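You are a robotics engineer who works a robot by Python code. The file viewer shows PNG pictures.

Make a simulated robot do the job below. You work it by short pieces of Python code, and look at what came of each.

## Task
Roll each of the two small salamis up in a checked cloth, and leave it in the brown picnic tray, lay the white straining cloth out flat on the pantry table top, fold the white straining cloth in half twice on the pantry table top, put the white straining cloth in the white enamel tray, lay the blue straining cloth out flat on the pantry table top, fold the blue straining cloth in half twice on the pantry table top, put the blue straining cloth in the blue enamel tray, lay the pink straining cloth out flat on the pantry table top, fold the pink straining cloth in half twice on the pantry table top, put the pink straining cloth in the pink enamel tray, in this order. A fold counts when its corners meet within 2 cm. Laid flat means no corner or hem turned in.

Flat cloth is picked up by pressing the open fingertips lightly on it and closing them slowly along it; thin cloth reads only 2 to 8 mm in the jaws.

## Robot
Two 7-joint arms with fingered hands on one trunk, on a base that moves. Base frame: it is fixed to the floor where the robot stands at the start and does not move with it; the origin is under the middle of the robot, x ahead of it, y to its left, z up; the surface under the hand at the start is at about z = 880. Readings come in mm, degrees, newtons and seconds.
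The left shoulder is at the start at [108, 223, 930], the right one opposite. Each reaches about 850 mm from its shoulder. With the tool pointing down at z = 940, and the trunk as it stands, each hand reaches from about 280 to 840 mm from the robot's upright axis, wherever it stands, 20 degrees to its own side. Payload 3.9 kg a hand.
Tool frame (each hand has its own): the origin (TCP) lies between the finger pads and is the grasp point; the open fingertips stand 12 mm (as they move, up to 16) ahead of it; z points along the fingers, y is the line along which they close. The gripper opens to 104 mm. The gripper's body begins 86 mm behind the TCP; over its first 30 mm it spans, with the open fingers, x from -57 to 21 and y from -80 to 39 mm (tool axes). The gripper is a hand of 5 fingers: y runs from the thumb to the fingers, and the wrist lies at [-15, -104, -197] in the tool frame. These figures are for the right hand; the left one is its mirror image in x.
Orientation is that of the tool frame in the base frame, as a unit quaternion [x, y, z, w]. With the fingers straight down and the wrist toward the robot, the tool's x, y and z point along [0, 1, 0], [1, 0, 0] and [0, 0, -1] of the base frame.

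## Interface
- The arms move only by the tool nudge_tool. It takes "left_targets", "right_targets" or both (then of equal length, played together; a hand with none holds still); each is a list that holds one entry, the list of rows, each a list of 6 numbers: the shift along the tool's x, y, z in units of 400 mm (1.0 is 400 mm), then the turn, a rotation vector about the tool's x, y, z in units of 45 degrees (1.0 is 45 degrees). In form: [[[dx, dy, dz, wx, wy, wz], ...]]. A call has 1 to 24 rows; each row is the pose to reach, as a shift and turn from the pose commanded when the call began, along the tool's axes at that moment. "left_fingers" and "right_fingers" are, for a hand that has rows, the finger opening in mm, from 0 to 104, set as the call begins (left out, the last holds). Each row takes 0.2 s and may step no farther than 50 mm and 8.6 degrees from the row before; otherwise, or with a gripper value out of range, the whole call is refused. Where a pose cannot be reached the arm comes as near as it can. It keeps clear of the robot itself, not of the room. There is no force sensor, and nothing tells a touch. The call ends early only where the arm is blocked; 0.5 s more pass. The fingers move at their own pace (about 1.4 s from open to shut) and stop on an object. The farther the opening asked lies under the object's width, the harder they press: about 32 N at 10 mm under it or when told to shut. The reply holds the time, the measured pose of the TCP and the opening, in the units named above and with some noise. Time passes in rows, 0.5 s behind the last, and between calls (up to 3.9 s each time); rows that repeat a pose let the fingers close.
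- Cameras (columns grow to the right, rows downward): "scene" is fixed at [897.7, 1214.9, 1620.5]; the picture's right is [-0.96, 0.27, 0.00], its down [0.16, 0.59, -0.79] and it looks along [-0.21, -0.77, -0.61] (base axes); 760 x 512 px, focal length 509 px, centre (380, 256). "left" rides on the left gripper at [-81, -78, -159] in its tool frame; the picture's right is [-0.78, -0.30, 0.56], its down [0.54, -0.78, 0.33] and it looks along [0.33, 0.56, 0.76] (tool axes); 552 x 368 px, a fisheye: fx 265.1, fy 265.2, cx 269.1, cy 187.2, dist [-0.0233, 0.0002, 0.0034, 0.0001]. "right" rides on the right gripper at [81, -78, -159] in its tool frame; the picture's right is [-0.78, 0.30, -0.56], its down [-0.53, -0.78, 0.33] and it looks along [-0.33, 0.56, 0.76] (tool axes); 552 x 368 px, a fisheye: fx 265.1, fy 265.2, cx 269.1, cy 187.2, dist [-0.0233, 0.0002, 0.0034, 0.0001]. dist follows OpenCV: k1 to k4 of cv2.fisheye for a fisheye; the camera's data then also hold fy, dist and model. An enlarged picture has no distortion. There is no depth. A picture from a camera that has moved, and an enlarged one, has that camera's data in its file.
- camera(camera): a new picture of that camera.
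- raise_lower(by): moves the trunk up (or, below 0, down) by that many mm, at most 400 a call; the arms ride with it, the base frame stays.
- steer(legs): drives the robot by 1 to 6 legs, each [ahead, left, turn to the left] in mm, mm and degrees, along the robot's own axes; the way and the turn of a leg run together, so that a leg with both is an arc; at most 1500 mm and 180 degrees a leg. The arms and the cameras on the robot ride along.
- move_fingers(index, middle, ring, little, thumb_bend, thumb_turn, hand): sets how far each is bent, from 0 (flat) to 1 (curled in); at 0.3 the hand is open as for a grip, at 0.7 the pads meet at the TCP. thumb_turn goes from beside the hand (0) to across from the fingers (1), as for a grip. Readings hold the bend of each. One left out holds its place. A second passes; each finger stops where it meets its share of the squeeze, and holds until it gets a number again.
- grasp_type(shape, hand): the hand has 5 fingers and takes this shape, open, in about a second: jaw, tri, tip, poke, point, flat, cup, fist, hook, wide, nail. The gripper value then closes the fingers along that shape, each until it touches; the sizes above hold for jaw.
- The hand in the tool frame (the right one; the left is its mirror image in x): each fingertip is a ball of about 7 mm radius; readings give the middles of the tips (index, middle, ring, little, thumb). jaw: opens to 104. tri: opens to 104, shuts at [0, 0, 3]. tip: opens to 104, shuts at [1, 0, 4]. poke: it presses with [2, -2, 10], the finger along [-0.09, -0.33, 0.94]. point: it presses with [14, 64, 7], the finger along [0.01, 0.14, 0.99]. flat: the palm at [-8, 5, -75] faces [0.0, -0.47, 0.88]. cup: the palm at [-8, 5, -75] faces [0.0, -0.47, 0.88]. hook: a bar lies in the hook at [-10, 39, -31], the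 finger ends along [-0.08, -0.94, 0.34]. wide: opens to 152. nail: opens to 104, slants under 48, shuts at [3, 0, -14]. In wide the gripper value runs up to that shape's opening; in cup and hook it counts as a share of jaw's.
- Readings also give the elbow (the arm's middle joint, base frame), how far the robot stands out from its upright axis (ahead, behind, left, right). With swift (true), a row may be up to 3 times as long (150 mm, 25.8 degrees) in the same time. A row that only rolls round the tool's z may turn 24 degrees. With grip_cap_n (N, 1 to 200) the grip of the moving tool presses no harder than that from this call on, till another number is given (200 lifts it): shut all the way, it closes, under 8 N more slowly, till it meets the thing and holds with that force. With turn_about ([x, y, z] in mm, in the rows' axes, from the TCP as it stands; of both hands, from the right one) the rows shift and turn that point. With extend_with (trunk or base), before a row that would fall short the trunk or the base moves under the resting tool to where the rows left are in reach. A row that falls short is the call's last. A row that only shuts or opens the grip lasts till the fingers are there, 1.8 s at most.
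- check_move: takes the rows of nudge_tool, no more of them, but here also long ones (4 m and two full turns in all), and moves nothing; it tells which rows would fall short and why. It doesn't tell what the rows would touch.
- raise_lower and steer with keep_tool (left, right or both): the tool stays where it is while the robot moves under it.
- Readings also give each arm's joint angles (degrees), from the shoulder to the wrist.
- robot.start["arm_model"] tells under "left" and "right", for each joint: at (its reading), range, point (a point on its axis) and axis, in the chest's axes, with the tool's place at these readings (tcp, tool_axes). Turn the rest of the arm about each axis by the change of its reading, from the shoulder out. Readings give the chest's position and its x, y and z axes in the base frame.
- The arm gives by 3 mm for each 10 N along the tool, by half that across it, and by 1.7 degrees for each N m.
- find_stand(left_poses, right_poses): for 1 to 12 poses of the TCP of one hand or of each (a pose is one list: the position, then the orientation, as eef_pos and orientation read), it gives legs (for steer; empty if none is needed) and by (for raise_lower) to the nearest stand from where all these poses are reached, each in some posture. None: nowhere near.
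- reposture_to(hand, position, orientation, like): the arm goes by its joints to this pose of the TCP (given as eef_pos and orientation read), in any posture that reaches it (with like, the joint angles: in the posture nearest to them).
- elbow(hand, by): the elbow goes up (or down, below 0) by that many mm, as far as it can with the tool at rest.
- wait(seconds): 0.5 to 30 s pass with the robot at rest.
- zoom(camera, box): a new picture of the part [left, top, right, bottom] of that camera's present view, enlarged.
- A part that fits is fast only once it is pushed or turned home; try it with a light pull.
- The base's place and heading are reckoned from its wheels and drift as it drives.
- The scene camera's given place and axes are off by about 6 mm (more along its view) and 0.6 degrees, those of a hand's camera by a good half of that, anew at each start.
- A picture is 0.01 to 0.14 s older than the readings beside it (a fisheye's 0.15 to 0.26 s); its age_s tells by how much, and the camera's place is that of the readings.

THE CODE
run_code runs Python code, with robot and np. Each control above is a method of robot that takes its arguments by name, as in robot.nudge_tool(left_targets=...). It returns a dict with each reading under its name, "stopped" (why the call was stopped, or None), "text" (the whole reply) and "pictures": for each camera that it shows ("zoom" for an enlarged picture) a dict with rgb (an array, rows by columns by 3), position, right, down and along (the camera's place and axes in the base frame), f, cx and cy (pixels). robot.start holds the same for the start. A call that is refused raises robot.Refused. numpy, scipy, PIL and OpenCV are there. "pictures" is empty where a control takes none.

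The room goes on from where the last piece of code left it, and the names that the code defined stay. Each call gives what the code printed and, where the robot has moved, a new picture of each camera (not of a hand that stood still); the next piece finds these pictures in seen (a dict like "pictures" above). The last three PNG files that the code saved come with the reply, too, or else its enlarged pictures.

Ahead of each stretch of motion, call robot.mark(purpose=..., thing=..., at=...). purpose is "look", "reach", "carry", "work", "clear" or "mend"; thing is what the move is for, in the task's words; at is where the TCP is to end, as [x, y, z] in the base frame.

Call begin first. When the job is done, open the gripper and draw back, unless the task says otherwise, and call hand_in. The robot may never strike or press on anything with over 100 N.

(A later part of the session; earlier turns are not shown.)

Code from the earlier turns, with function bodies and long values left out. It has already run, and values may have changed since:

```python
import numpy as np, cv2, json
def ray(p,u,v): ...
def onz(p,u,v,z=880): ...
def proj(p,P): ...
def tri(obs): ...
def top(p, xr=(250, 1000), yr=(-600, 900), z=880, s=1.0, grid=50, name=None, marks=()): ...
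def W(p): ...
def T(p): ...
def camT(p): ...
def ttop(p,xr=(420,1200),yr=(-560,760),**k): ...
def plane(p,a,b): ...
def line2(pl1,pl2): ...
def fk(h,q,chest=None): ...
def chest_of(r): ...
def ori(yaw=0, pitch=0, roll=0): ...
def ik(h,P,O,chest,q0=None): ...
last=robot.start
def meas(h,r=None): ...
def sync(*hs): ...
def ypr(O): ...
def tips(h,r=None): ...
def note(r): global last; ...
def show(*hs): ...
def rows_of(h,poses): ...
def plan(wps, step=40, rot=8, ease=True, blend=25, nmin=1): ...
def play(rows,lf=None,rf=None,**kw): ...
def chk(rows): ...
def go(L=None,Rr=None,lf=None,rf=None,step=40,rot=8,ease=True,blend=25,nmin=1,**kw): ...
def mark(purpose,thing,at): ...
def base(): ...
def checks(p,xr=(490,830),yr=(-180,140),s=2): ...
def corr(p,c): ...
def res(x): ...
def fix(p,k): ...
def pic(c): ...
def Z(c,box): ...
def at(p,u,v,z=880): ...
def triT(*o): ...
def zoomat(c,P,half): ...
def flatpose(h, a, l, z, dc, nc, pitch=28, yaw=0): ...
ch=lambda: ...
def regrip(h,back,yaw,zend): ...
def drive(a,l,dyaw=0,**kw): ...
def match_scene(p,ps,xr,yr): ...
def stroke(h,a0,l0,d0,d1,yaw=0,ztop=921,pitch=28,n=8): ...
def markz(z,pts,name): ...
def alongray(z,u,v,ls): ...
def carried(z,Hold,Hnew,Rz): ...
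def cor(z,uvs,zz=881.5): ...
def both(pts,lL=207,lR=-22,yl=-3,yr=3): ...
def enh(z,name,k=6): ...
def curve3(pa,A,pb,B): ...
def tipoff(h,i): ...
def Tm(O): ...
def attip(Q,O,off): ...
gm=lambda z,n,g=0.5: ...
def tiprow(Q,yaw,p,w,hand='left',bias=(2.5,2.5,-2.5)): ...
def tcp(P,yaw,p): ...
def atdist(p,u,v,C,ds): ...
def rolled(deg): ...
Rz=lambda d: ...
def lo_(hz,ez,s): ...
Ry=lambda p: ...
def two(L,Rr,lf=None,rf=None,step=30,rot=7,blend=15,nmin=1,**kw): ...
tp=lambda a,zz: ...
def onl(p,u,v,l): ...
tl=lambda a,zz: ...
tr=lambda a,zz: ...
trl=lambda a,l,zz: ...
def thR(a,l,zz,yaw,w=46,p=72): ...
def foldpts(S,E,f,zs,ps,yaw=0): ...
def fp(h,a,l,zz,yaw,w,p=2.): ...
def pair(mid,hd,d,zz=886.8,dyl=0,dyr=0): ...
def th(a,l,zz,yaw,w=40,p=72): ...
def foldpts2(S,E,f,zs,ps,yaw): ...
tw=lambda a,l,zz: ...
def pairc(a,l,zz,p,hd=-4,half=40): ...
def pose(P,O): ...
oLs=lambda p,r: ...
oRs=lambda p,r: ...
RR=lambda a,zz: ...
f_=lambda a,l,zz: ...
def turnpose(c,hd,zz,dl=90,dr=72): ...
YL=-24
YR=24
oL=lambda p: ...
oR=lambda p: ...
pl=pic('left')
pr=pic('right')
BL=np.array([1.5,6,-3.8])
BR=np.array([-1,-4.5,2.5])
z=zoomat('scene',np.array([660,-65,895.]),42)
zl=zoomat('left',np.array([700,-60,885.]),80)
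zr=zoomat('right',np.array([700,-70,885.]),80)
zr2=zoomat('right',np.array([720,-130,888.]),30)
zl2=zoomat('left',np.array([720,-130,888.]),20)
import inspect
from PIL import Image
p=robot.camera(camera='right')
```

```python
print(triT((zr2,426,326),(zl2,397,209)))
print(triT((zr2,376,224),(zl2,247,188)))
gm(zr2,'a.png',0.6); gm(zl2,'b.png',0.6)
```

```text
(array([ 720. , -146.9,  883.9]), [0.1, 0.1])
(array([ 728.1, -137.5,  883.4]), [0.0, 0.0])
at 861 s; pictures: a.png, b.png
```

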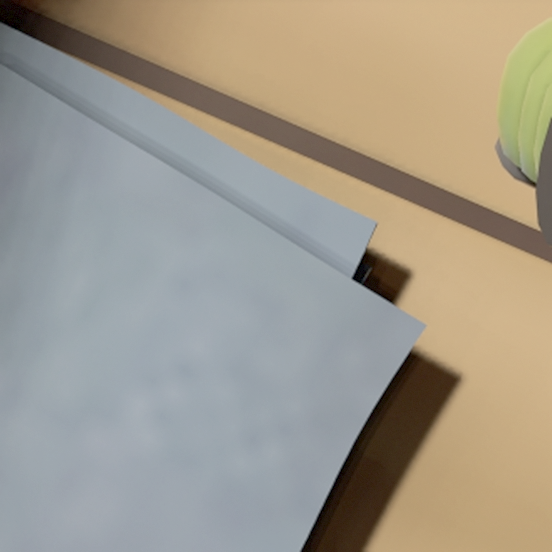

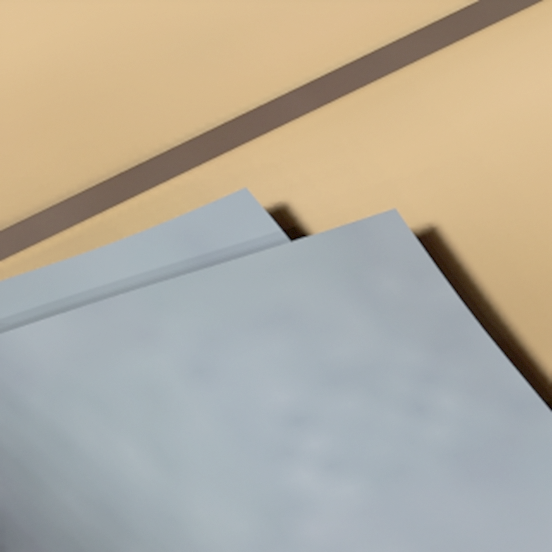

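```python
zl=Z('left',[440,270,552,368]); zr=Z('right',[0,260,110,368])
gm(zl,'a.png',0.6); gm(zr,'b.png',0.6)
zs=zoomat('scene',[660,-65,885],45); gm(zs,'c.png',0.8)
show()
```

```text
left P [755.9  13.9 945.6] ypr [ -3.    2.  -17.3] err [ 2.4  4.9 -3.2] w 22.4 elb [ 385.  209. 1028.] q [54, 12, -32, 70, 32, -70, 29]
right P [ 749.2 -145.2  944.2] ypr [ 2.8  2.7 18.3] err [ 0.2 -4.7  1.7] w 22.4 elb [ 416. -424. 1193.] q [88, 27, -102, 73, 66, -39, 65]
at 861 s; pictures: a.png, b.png, c.png
```

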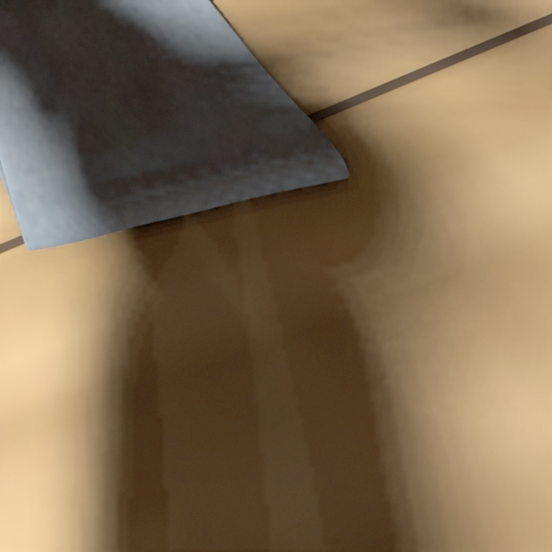

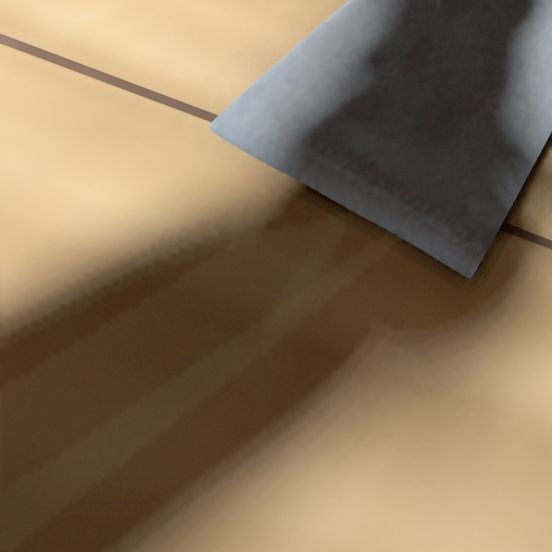

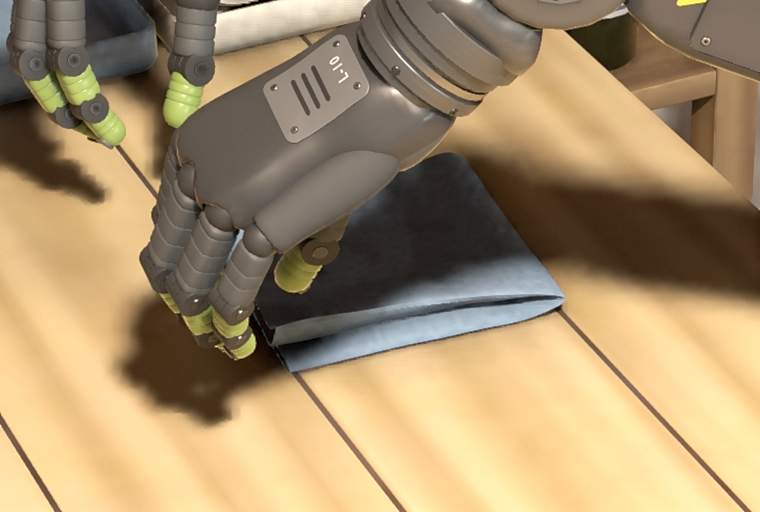

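```python
print(triT((zl,27,249),(zr,211,128)))
print(triT((zl,348,178),(zr,472,278)))
print(cor(zs,[(565,298),(290,372)],884))
print(BL,BR,YL,YR)
```

```text
(array([600.5,  11.7, 882.2]), [0.2, 0.2])
(array([ 585.1, -130.1,  879.2]), [0.0, 0.0])
[[597.8   5.3]
 [735.    3.6]]
[ 1.5  6.  -3.8] [-1.  -4.5  2.5] -24 24
at 861 s; pictures: none, as the robot has not moved
```

```python
YL,YR=-28,28
P1,O1=fp('left',688,-68,890.7,-3,40,2.5)
mark('reach','blue straining cloth',P1)
two([(P1+[25,25,45],ori(-3,2.5,-6)),(P1+[0,0,20],O1),(P1+[0,0,3],O1)],
    [((725,-185,965),ori(8,8,12)),((690,-205,970),ori(12,12,6)),((670,-210,970),ori(14,14,4))],lf=40,rf=40,step=30)
show(); print(tips('left').round(1))
```

```text
left P [661.3 -70.3 895.6] ypr [-3.1  1.8  0.8] err [ 2.5  4.7 -4.7] w 38.1 elb [358. 164. 996.] q [47, 5, -48, 84, 10, -84, 44]
right P [ 669.3 -210.7  970.4] ypr [13.8 13.9  4.5] err [-1.7 -5.2  2.9] w 38.2 elb [ 361. -511. 1209.] q [92, 45, -105, 104, 39, -44, 74]
[[687.  -76.5 893.1]
 [688.9 -60.7 892. ]
 [690.9 -44.6 895.9]
 [692.8 -29.  908.8]
 [633.4 -68.5 892.3]]
at 863 s; pictures: scene, right, left
```

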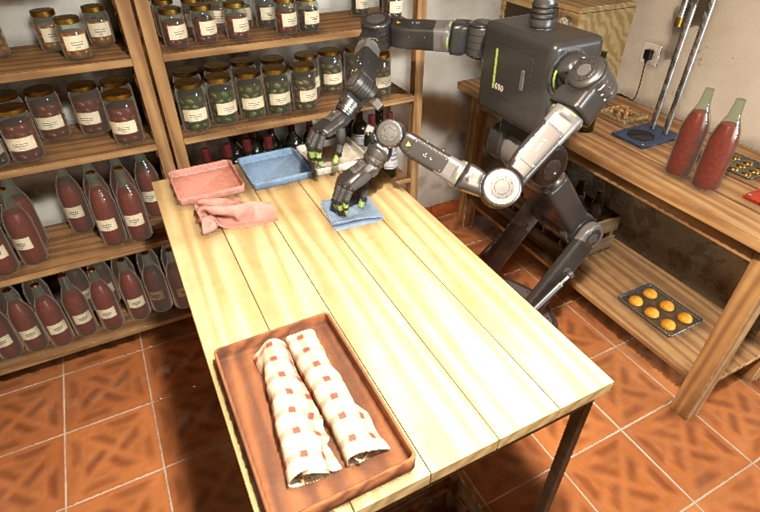

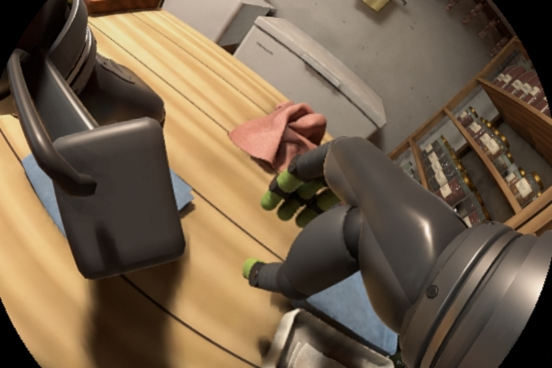

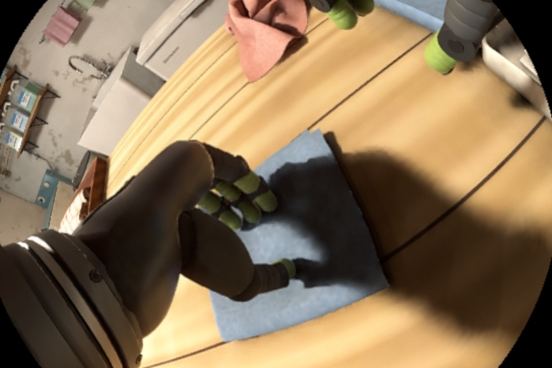

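```python
BL=np.array([2.5,4.7,-4.7])
P1,O1=fp('left',688,-68,890.3,-3,40,2.5)
P2,O2=fp('left',575,-66,890.3,0,40,2.5)
mark('carry','blue straining cloth',P2)
two([(P1,O1),(P2,O2)],[((660,-212,970),ori(14,15,4)),((580,-225,965),ori(20,24,0))],step=22,blend=0)
show(); print(tips('left').round(1))
zs=zoomat('scene',[560,-65,885],45); gm(zs,'c.png',0.8)
```

```text
left P [545.8 -68.  895.4] ypr [-0.2  1.8  1. ] err [ 1.   5.2 -2.4] w 41.3 elb [316. 188. 953.] q [37, 10, -53, 109, 3, -100, 54]
right P [ 579.9 -226.8  964.3] ypr [19.7 24.   0.4] err [-1.1 -6.3  1.8] w 38.2 elb [ 303. -568. 1184.] q [84, 59, -104, 126, 11, -49, 84]
[[571.9 -72.8 892.9]
 [573.  -56.9 891.9]
 [574.1 -40.8 895.9]
 [575.3 -25.2 908.8]
 [516.9 -67.9 892.4]]
at 866 s; pictures: scene, right, left, c.png
```

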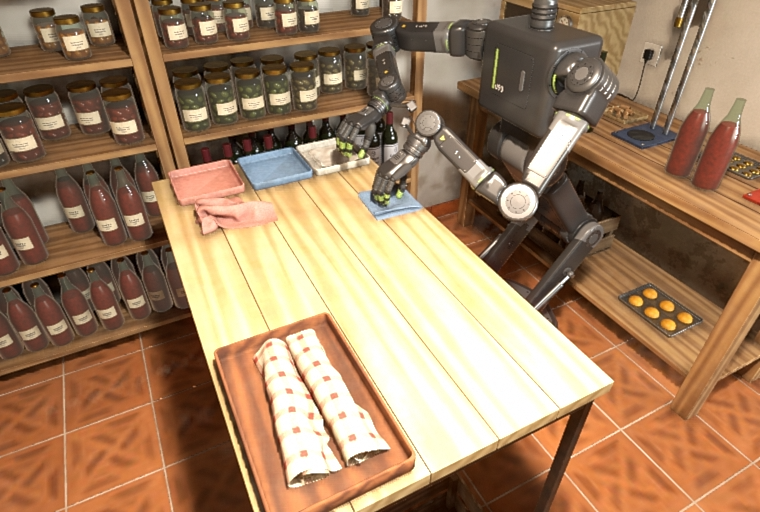

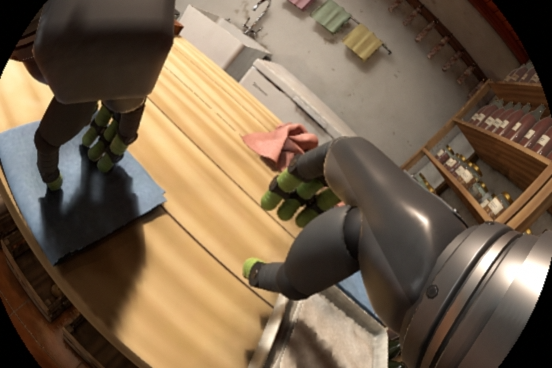

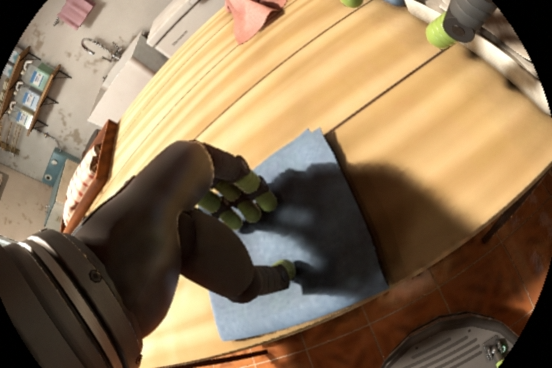

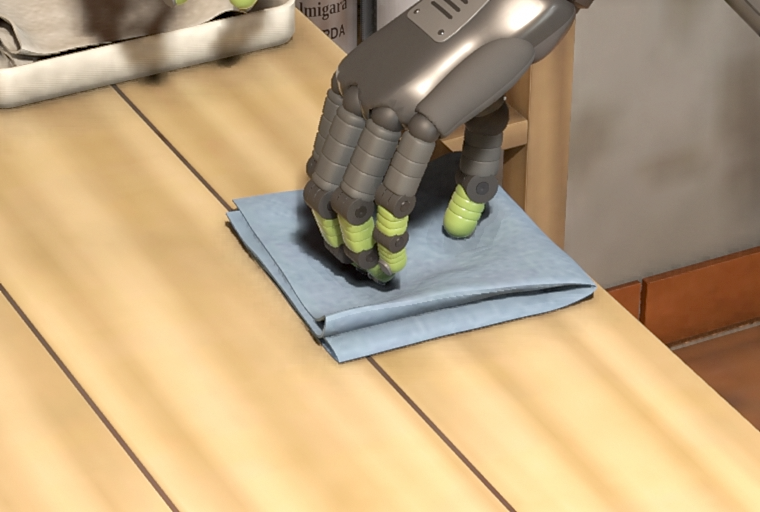

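```python
pl=pic('left'); print(cor(pl,[(222,341),(388,288)],883)); print(cor(zs,[(596,289),(340,362)],883))
P3,O3=fp('left',544,-65.5,890.3,1.5,40,2.5)
mark('carry','blue straining cloth',P3)
two([(P3,O3)],[((530,-225,955),ori(24,32,0))],step=16,blend=0)
show(); print(tips('left').round(1))
zs=zoomat('scene',[520,-65,885],45); gm(zs,'c.png',0.8)
```

```text
[[ 483.1   11.8]
 [ 473.6 -130.7]]
[[480.3   5.8]
 [617.8   7.2]]
left P [515.3 -69.2 896.3] ypr [1.2 1.8 0.9] err [ 1.4  4.2 -1.5] w 38.9 elb [305. 188. 944.] q [35, 10, -55, 114, 0, -104, 56]
right P [ 529.9 -223.3  955.2] ypr [23.7 32.2  0.3] err [-1.1 -2.8  2.7] w 38.2 elb [ 263. -586. 1162.] q [73, 66, -104, 134, -14, -48, 93]
[[541.5 -73.5 893.8]
 [542.2 -57.5 892.7]
 [543.  -41.4 896.7]
 [543.8 -25.7 909.6]
 [487.4 -69.3 892.8]]
at 867 s; pictures: scene, right, left, c.png
```

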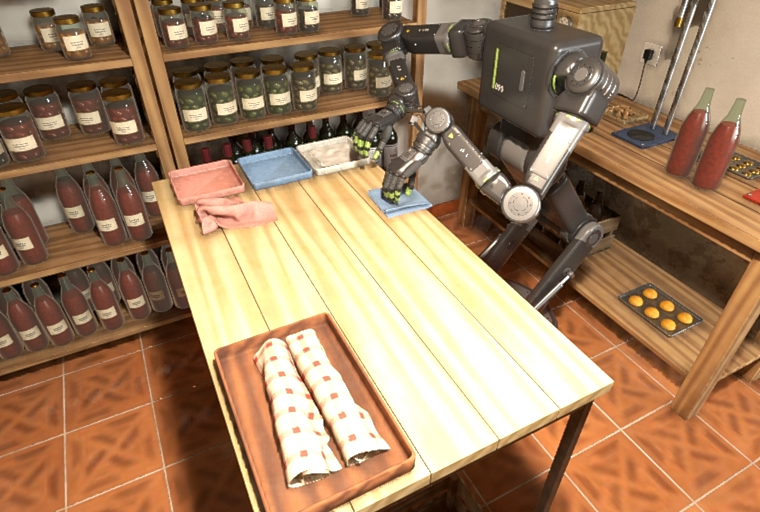

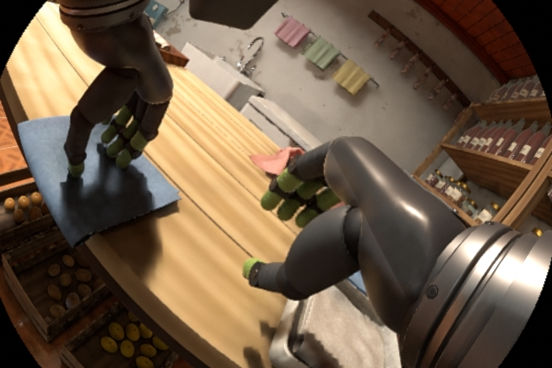

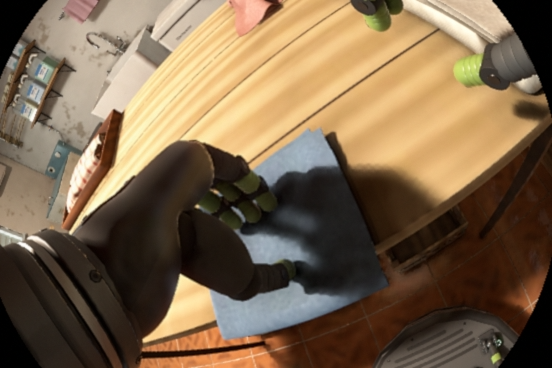

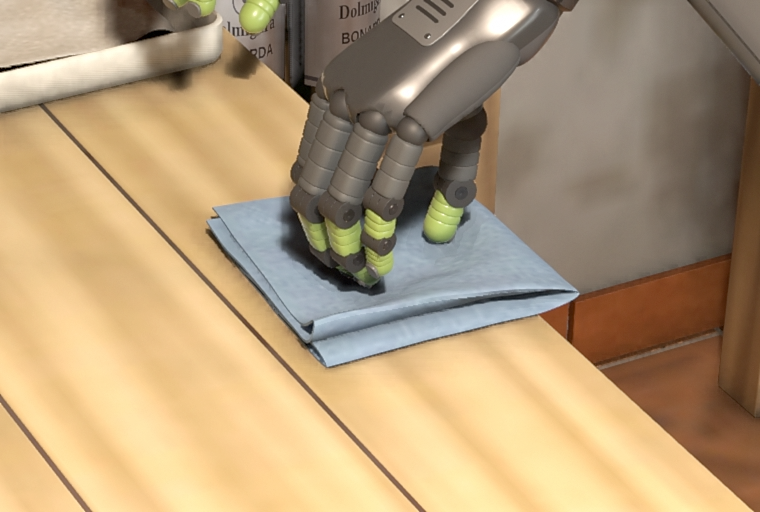

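```python
lL,lR=-23,-104
BL=np.array([1.5,4.5,-3.5]); BR=np.array([-1,-4,2.5])
mark('reach','blue straining cloth',[465,-63,893])
Lw=[((512,-62,918),ori(0,6)),((470,lL+8,932),ori(-20,38)),((430,lL+6,897),ori(-27,66)),th(428,lL+2,848,-28)]
Rw=[((510,-205,950),ori(25,36)),((470,-165,935),ori(27,46)),((430,lR-12,897),ori(28,66)),th(428,lR-2,848,28)]
two(Lw,Rw,lf=40,rf=40,step=30)
show(); print(tips('left').round(1)); print(tips('right').round(1))
zs=zoomat('scene',[470,-65,885],40); gm(zs,'c.png',0.8)
```

```text
left P [433.8 -21.6 878. ] ypr [-28.1  71.1   0.6] err [ 2.5  6.4 -0.6] w 39.2 elb [135. 356. 955.] q [4, 42, -69, 110, -113, -53, 130]
right P [ 433.  -102.7  876. ] ypr [27.9 72.1  0.4] err [-0.8 -3.3  3.4] w 38.2 elb [ 270. -479.  985.] q [36, 38, -110, 108, -92, -80, 122]
[[441.5 -31.4 901.5]
 [450.5 -18.2 902.2]
 [455.3  -2.5 904.7]
 [452.6  16.8 910.3]
 [428.3 -17.8 850.7]]
[[ 441.   -92.3  900.6]
 [ 448.7 -106.5  899.9]
 [ 454.5 -122.7  901.7]
 [ 450.7 -141.7  906.3]
 [ 428.  -104.9  848.4]]
at 871 s; pictures: scene, right, left, c.png
```

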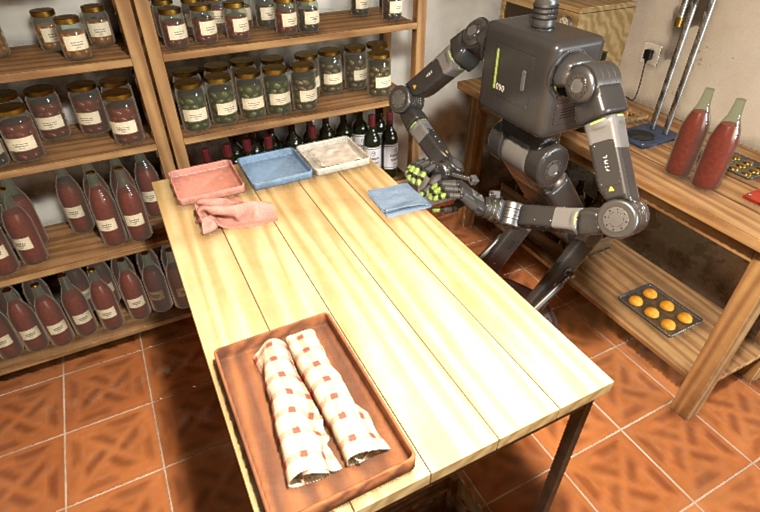

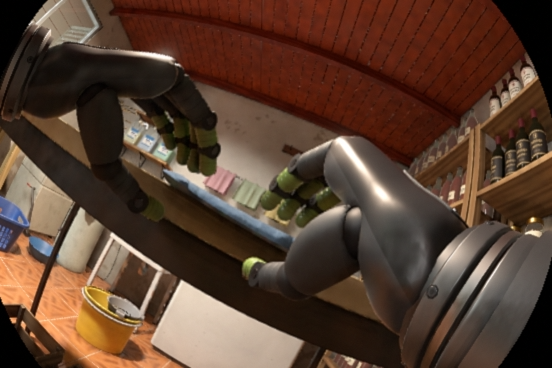

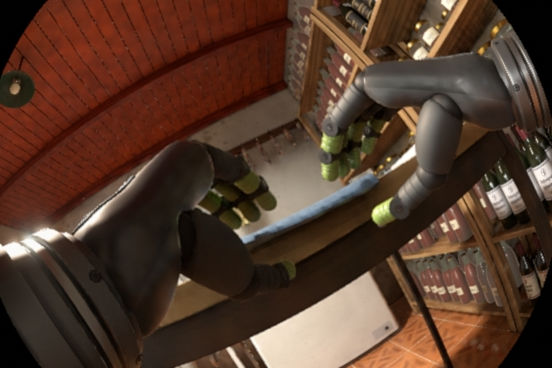

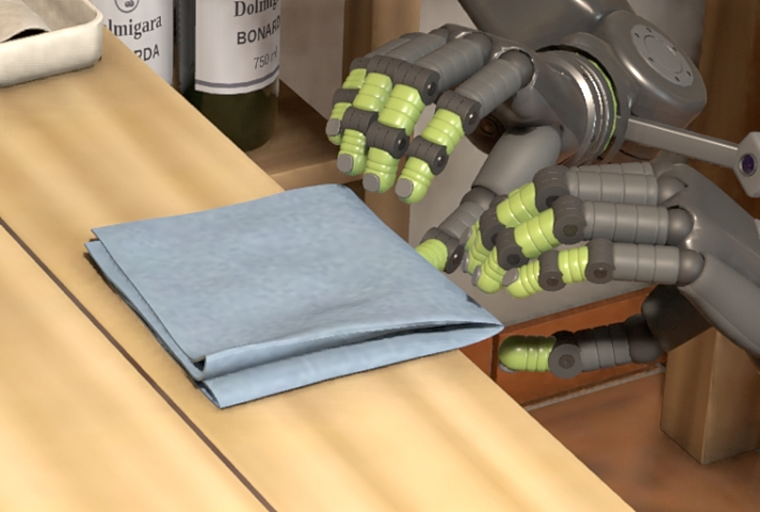

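```python
BL=np.array([2.5,6,-1]); BR=np.array([-1,-3.3,3.4])
mark('reach','blue straining cloth',[465,-63,893])
two([th(456,lL,855,-28),th(462,lL,867,-28)],[th(458,lR,855,28),th(463.5,lR,867,28)],step=16,blend=6)
show(); print(tips('left').round(1)); print(tips('right').round(1))
zs=zoomat('scene',[470,-65,885],40); gm(zs,'c.png',0.8)
```

```text
left P [465.9 -25.3 894.7] ypr [-28.1  71.1   0.6] err [ 1.6  6.3 -0.4] w 39.2 elb [151. 351. 955.] q [8, 41, -67, 111, -108, -49, 129]
right P [ 469.9 -100.5  892.4] ypr [27.9 72.1  0.4] err [ 0.6 -2.4  1.7] w 38.2 elb [ 283. -485.  999.] q [40, 38, -107, 108, -89, -76, 123]
[[473.6 -35.1 918.2]
 [482.6 -21.9 918.9]
 [487.4  -6.1 921.4]
 [484.8  13.1 927. ]
 [460.5 -21.5 867.4]]
[[ 477.9  -90.1  917. ]
 [ 485.5 -104.3  916.3]
 [ 491.4 -120.5  918.1]
 [ 487.6 -139.5  922.7]
 [ 464.9 -102.7  864.8]]
at 872 s; pictures: scene, right, left, c.png
```

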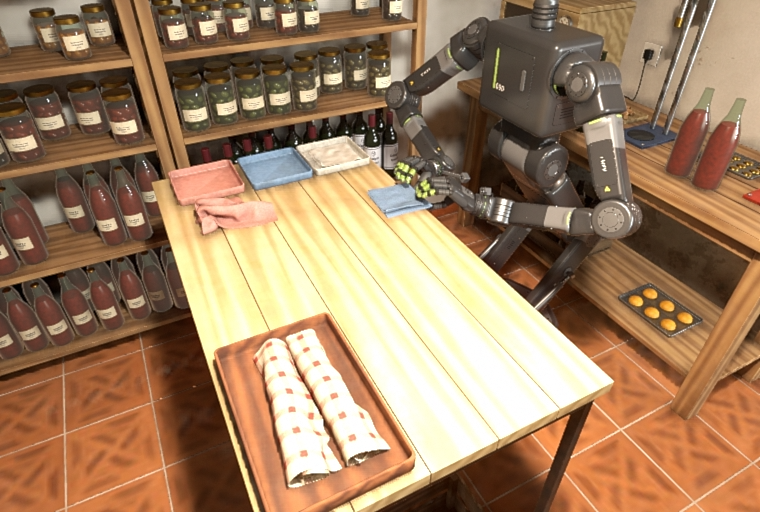

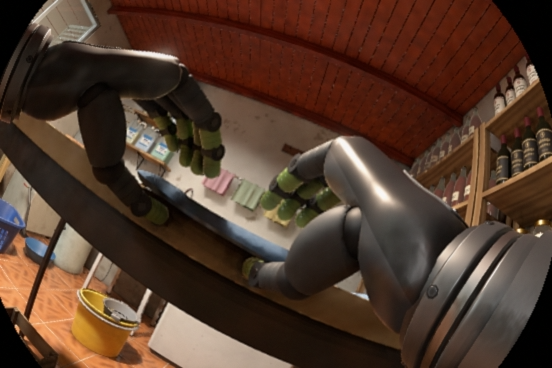

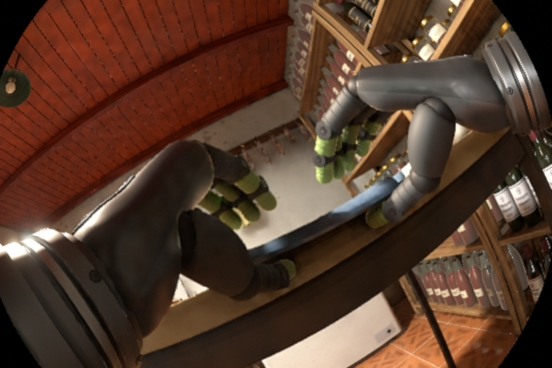

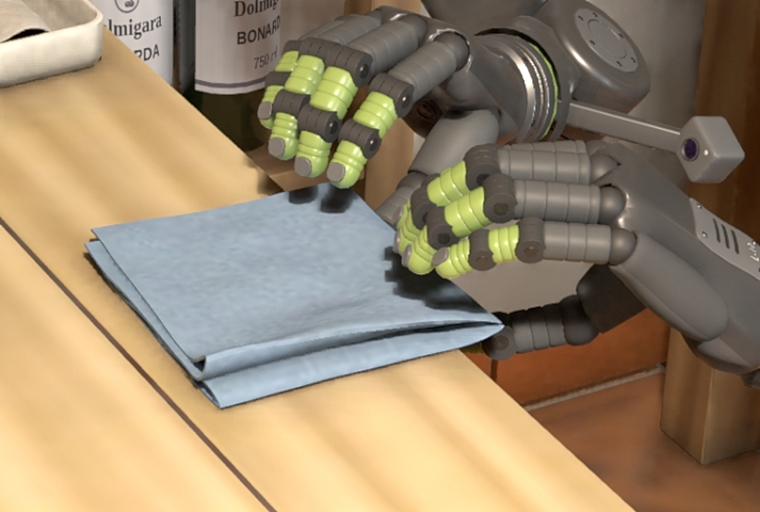

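```python
BL=np.array([1.6,6.3,-0.4]); BR=np.array([0.6,-2.4,1.7])
two([((465,-25,894),ori(-28,72))],[((466.5,-101,894),ori(28,72))],lf=0,rf=0,nmin=6,grip_cap_n=16)
show(); print(tips('left').round(1)); print(tips('right').round(1))
zs=zoomat('scene',[470,-65,885],40); gm(zs,'c.png',0.8)
zt_=zoomat('scene',[775,-382,890],45); gm(zt_,'b.png',0.8)
```

```text
left P [464.2 -24.7 893.7] ypr [-28.1  71.    0.6] err [ 0.8  6.6 -0.7] w 0.0 elb [151. 351. 955.] q [8, 41, -67, 111, -109, -49, 129]
right P [ 466.3 -102.3  895.6] ypr [27.7 72.   0.3] err [ 0.4 -3.7  3.3] w 0.0 elb [ 280. -488.  998.] q [40, 39, -108, 110, -89, -76, 122]
[[466.9 -34.  897.9]
 [476.6 -17.3 896.3]
 [478.4  -0.2 894.4]
 [475.   18.1 899.8]
 [465.4 -25.4 882. ]]
[[ 467.2  -93.9  897.4]
 [ 478.  -109.6  896.1]
 [ 479.5 -126.2  894. ]
 [ 476.1 -144.8  901.1]
 [ 467.3 -101.1  882.8]]
at 876 s; pictures: scene, right, left, c.png, b.png
```

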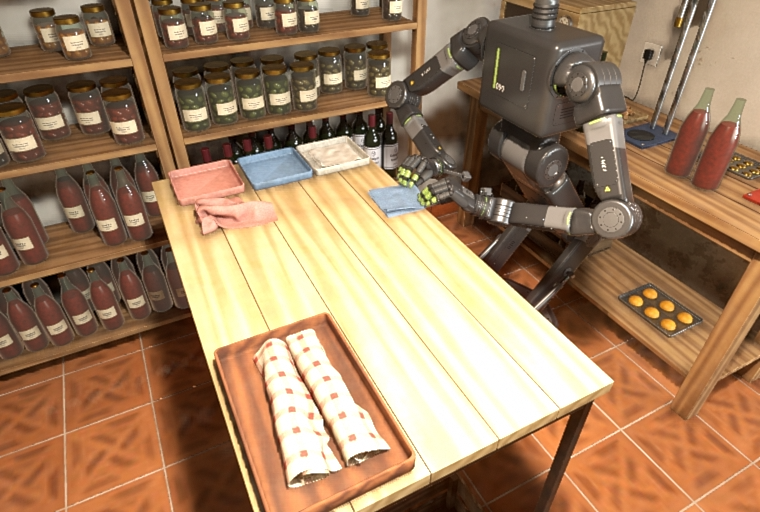

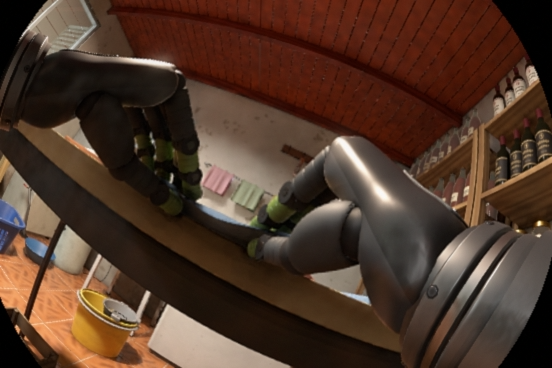

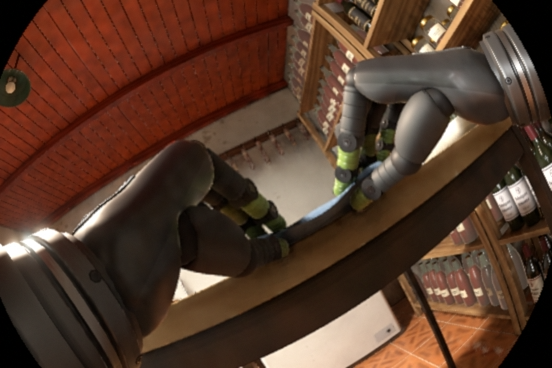

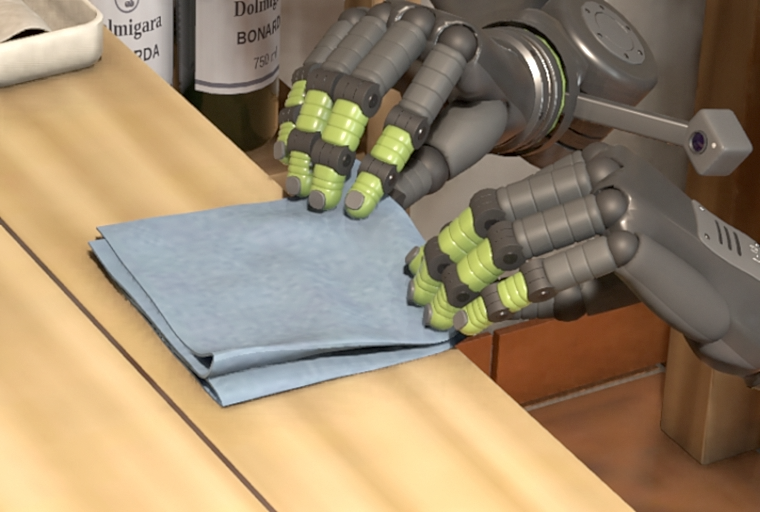

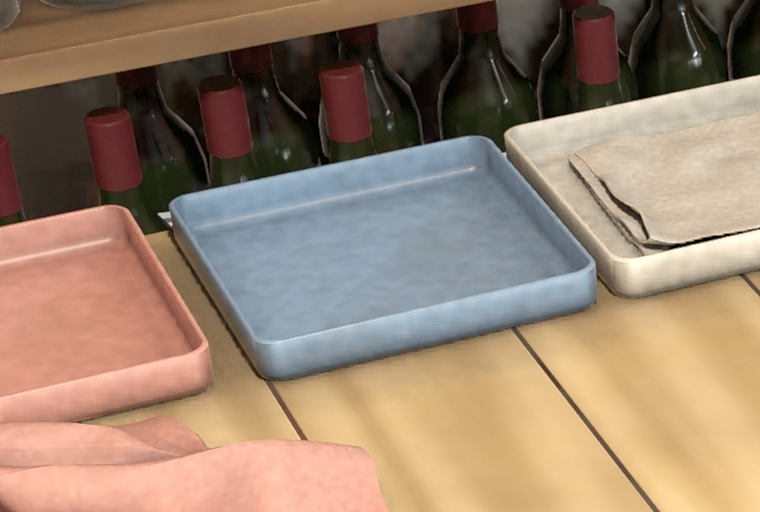

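```python
print(cor(zt_,[(163,200),(490,132),(603,262),(258,347)],903))
print(cor(zt_,[(187,194),(465,137),(498,148),(588,252),(575,269),(285,342),(248,335),(172,212)],903))
pts=[(464,905,70),(485,945,62),(535,998,52),(570,1050,45)]
Lw=[];Rw=[]
for a,zz,p in pts:
    l_,r_=pairc(a,-63.5,zz,p,0,38.5); Lw.append(l_);Rw.append(r_)
mark('carry','blue straining cloth',[570,-63,1050])
two(Lw,Rw,step=22)
show()
zs=zoomat('scene',[570,-65,990],50); gm(zs,'c.png',0.8)
```

```text
[[ 866.6 -473.1]
 [ 680.1 -473.7]
 [ 678.9 -297.9]
 [ 864.7 -291.1]]
[[ 853.1 -474.3]
 [ 694.8 -473.9]
 [ 682.9 -452. ]
 [ 682.  -312. ]
 [ 694.7 -297.2]
 [ 851.3 -290. ]
 [ 865.8 -305.4]
 [ 865.8 -456.7]]
left P [ 571.9  -28.3 1047.5] ypr [-25.5  46.7 -11.6] err [ 3.5  3.  -2.9] w 0.0 elb [ 284.  365. 1029.] q [42, 44, -59, 131, -8, -50, 75]
right P [ 569.4 -103.6 1051.4] ypr [25.1 47.8 12.6] err [-0.  -4.   3.1] w 0.0 elb [ 341. -519. 1124.] q [70, 46, -91, 131, -18, -60, 103]
at 880 s; pictures: scene, right, left, c.png
```

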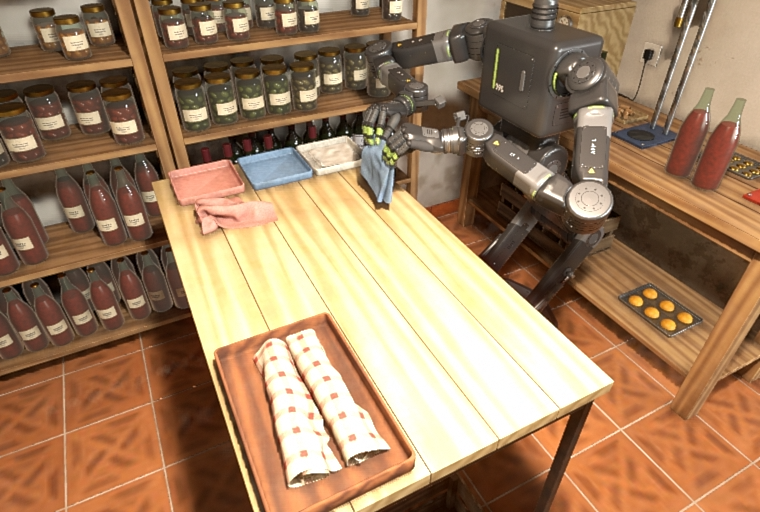

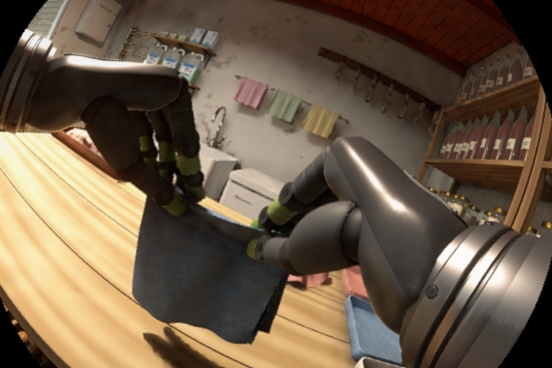

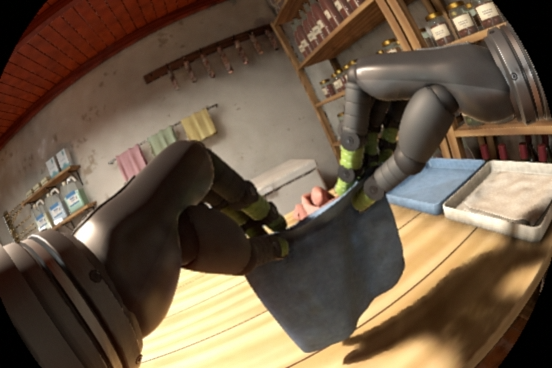

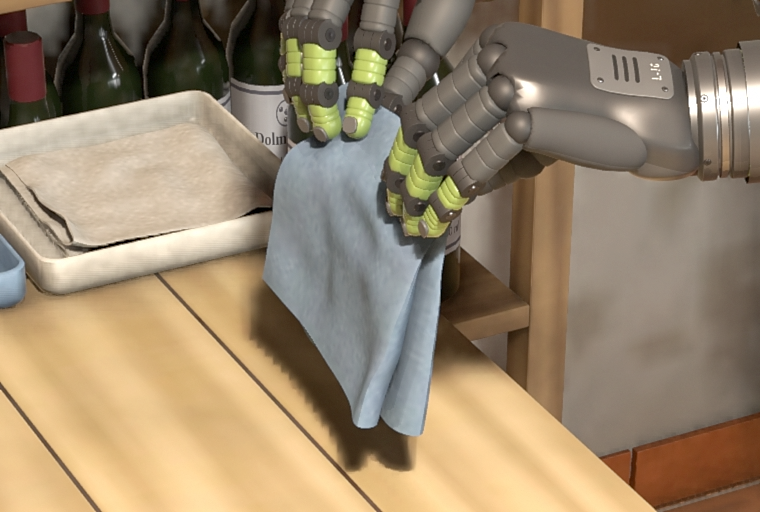

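```python
C0,A0=ch(); b0=base(); print(C0,b0)
def chest_at(a,l,hd,dz=0):
    Rr_=Rz(hd-b0[2]); c=np.array([a,l,0])+Rr_@(C0-np.r_[b0[:2],0]); c[2]+=dz
    return c,Rr_@A0
sw=[(718,1008,46),(700,1002,46),(660,995,44),(615,962,40),(578,938,35),(556,926,32),(549,918,30)]
def test(a,l,hd,dz,da,lc,hdc,q0L=None,q0R=None):
    c=chest_at(a,l,hd,dz); qL=q0L or last['left_joint angles']; qR=q0R or last['right_joint angles']
    out=[]
    for aa,zz,p in sw[::2]:
        l_,r_=pairc(aa+da,lc,zz,p,hdc,38.5)
        qL,eL,elL=ik('left',*l_,c,qL); qR,eR,elR=ik('right',*r_,c,qR)
        out.append(f'{eL:.0f}/{eR:.0f} qL4 {qL[3]:.0f} qR4 {qR[3]:.0f} elR {elR.round()}')
    print((a,l,hd,dz),*out,sep='\n   ')
test(215,-140,0,0,188,-385,-2)
test(235,-140,0,0,188,-385,-2)
test(235,-170,0,0,188,-385,-2)
test(235,-140,-8,0,188,-385,-2)
```

```text
[  76.53358225  -74.24891103 1212.        ] [103.8 -71.4   0.2]
(215, -140, 0, 0)
   0/0 qL4 39 qR4 70 elR [ 422. -600. 1091.]
   0/0 qL4 61 qR4 85 elR [ 376. -632. 1089.]
   0/0 qL4 77 qR4 98 elR [ 323. -658. 1097.]
   0/0 qL4 81 qR4 102 elR [ 312. -667. 1112.]
(235, -140, 0, 0)
   0/0 qL4 49 qR4 76 elR [ 425. -613. 1089.]
   0/0 qL4 67 qR4 90 elR [ 379. -640. 1088.]
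   0/0 qL4 81 qR4 102 elR [ 325. -664. 1097.]
   0/0 qL4 85 qR4 106 elR [ 315. -671. 1112.]
(235, -170, 0, 0)
   0/0 qL4 56 qR4 78 elR [ 432. -636. 1086.]
   0/0 qL4 73 qR4 92 elR [ 389. -664. 1087.]
   0/0 qL4 86 qR4 105 elR [ 340. -689. 1097.]
   0/0 qL4 90 qR4 109 elR [ 330. -697. 1110.]
(235, -140, -8, 0)
   0/0 qL4 61 qR4 66 elR [ 421. -591. 1092.]
   0/0 qL4 76 qR4 82 elR [ 374. -626. 1090.]
   0/0 qL4 88 qR4 96 elR [ 321. -654. 1098.]
   0/0 qL4 91 qR4 100 elR [ 311. -663. 1112.]
at 880 s; pictures: none, as the robot has not moved
```

```python
mark('carry','blue straining cloth',[690,-118,1050])
note(robot.elbow(hand='right',by=-110)); show('right')
drive(222,-125,0)
show(); print(last['stands out'])
```

```text
right P [ 569.  -103.4 1051.8] ypr [25.2 47.8 12.7] err [-0.4 -3.8  3.5] w 0.0 elb [ 292. -494. 1015.] q [40, 40, -58, 131, -10, -53, 74]
base [ 222.  -128.6    0.3]
left P [ 694.9  -83.8 1046.6] ypr [-25.7  46.7 -11.6] err [ 2.7  4.4 -4.1] w 0.0 elb [ 406.  311. 1030.] q [42, 44, -59, 131, -8, -50, 75]
right P [ 692.5 -159.4 1050. ] ypr [24.9 47.8 12.6] err [-0.4 -3.8  3.5] w 0.0 elb [ 410. -549. 1011.] q [40, 40, -58, 131, -10, -53, 74]
[498.0, 351.0, 512.0, 497.0]
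at 883 s; pictures: scene, right, left
```

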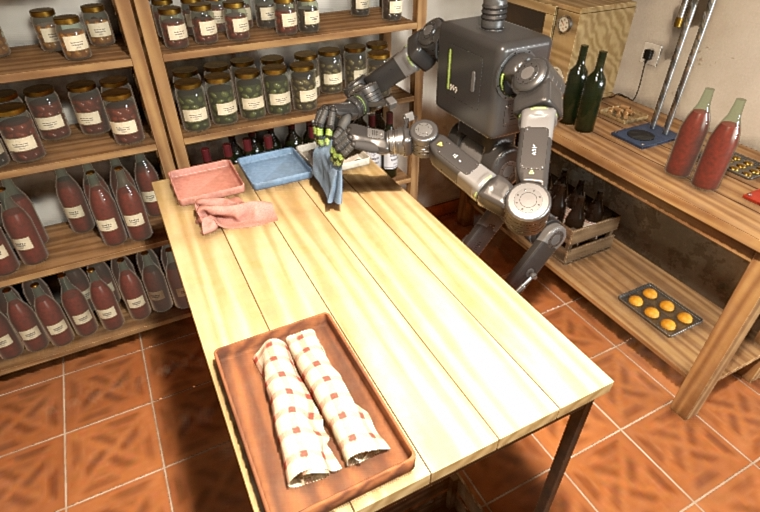

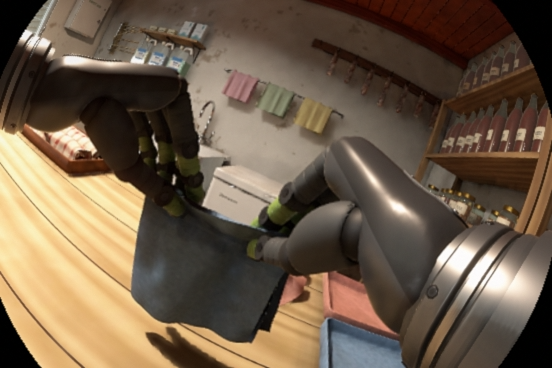

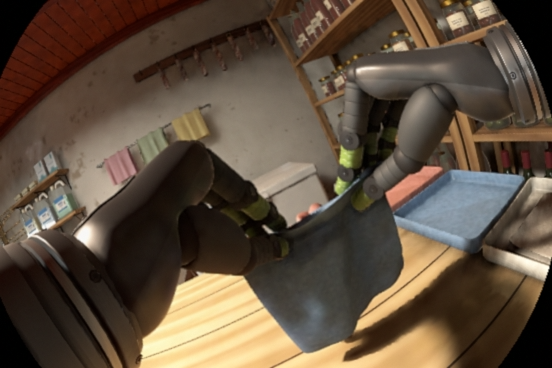

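```python
zl=Z('left',[240,190,420,368]); zr=Z('right',[115,180,300,365])
gm(zl,'a.png',0.55); gm(zr,'b.png',0.55)
zs=zoomat('scene',[720,-150,980],50); gm(zs,'c.png',0.8)
pl=pic('left'); pr=pic('right')
print(cor(pl,[(393,212),(448,168),(526,175),(478,241)],903))
u=proj(camT(zs),meas('left')[0]); print(u, proj(camT(zs),tips('left')[1]))
```

```text
[[ 874.9 -301.3]
 [ 885.5 -482.8]
 [ 692.8 -484.7]
 [ 685.3 -299.4]]
[466.9390584  179.90118031] [453.41503453 196.82291944]
at 884 s; pictures: a.png, b.png, c.png
```

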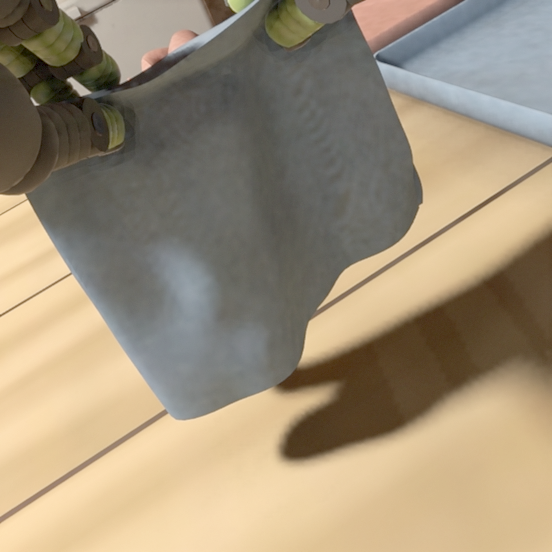

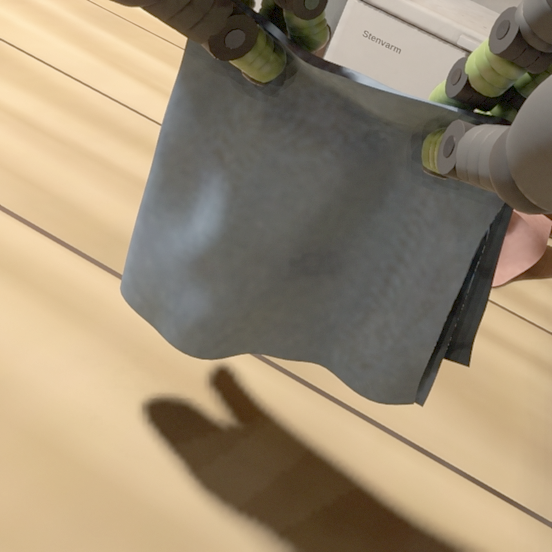

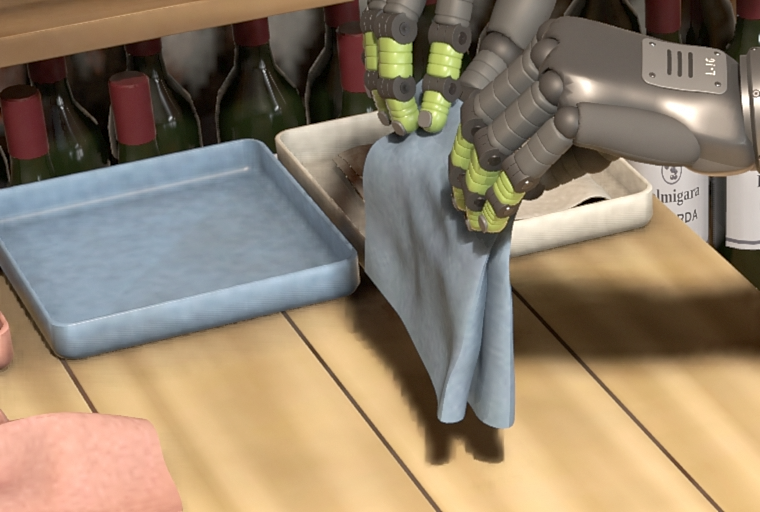

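```python
print(triT((zl,182,419),(zr,121,290)))
print(triT((zl,420,200),(zr,422,405)))
print(triT((zl,182,419),(zs,507,428)))
print(triT((zr,470,366),(zs,365,272)))
zl2=Z('left',[385,120,545,280]); gm(zl2,'a.png',0.7)
```

```text
(array([692.7, -62.6, 918.6]), [1.0, 1.0])
(array([ 706.3, -192.3,  930.9]), [0.4, 0.4])
(array([691. , -61.8, 917.3]), [1.3, 1.3])
(array([ 713.9, -201.5,  947.7]), [3.4, 3.4])
at 884 s; pictures: a.png
```

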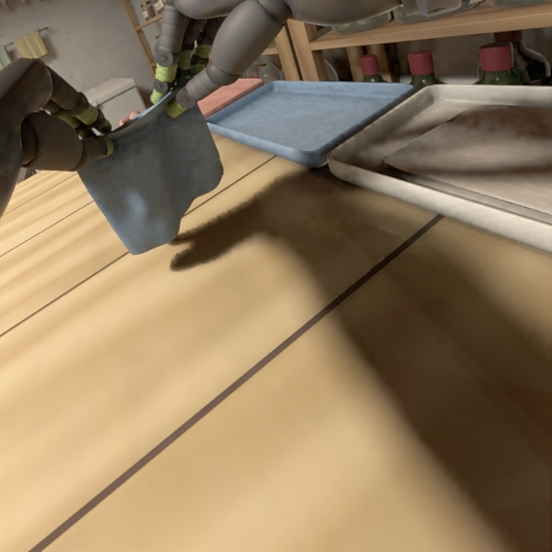

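```python
BL=np.array([3,4,-3.5]); BR=np.array([-0.4,-3.8,3.3])
def pr2(pts,half=38):
    Lw=[];Rw=[]
    for a,l,zz,p,hd in pts:
        l_,r_=pairc(a,l,zz,p,hd,half); Lw.append(l_);Rw.append(r_)
    return Lw,Rw
mark('carry','blue straining cloth',[905,-381,1030])
two(*pr2([(790,-300,1058,46,-2),(870,-372,1054,46,-3),(905,-381,1042,46,-3)]),step=30)
show(); print(last['stands out'])
zs=zoomat('scene',[850,-385,950],50); gm(zs,'c.png',0.8)
```

```text
left P [ 904.4 -342.1 1035.7] ypr [-28.8  47.7 -11. ] err [ 0.4  5.  -9.8] w 0.0 elb [ 541.   24. 1103.] q [70, -9, -75, 49, -17, -26, 91]
right P [ 900.8 -417.5 1040.9] ypr [22.5 48.7 12.2] err [-2.7 -2.3  2.2] w 0.0 elb [ 421. -611. 1126.] q [64, 56, -69, 78, 13, 3, 74]
[708.0, 351.0, 283.0, 556.0]
at 889 s; pictures: scene, right, left, c.png
```

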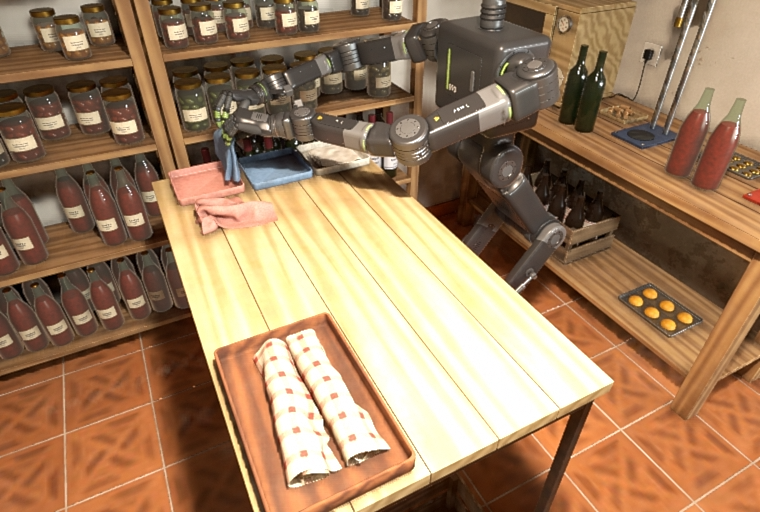

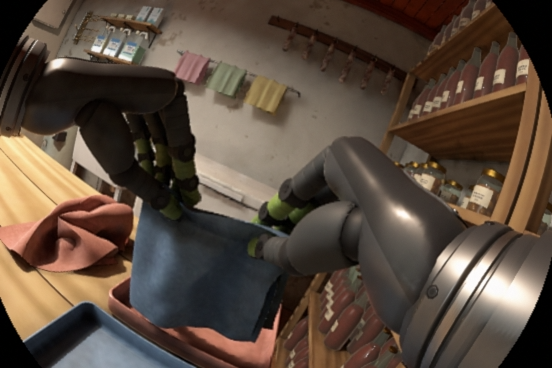

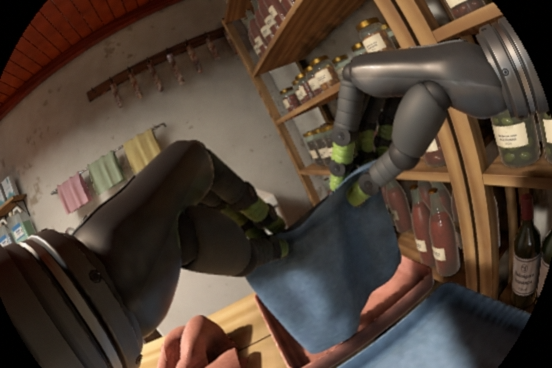

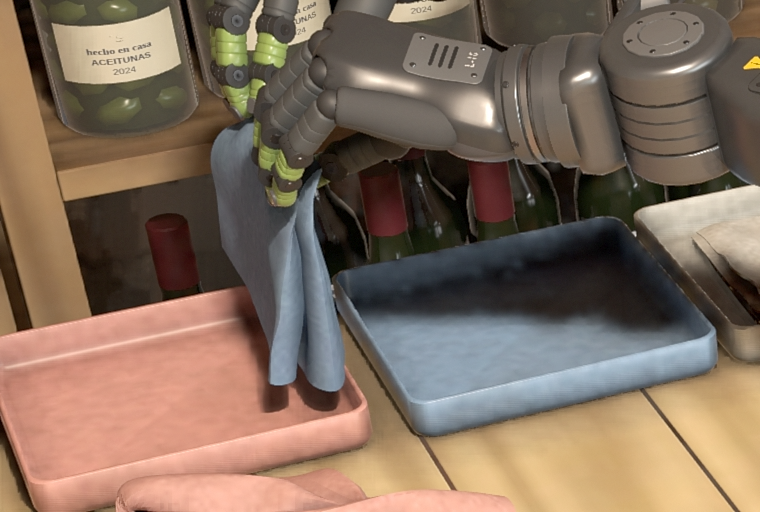

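```python
zl=Z('left',[270,230,530,368]); zr=Z('right',[10,250,290,368])
gm(zl,'a.png',0.6); gm(zr,'b.png',0.6)
note(robot.elbow(hand='right',by=-120)); show('right'); print(last['stands out'])
```

```text
right P [ 902.  -418.5 1040.5] ypr [22.5 48.7 12.2] err [-1.4 -3.4  1.8] w 0.0 elb [ 418. -531. 1003.] q [38, 34, -13, 78, -102, 30, 154]
[707.0, 351.0, 283.0, 477.0]
at 892 s; pictures: scene, a.png, b.png
```

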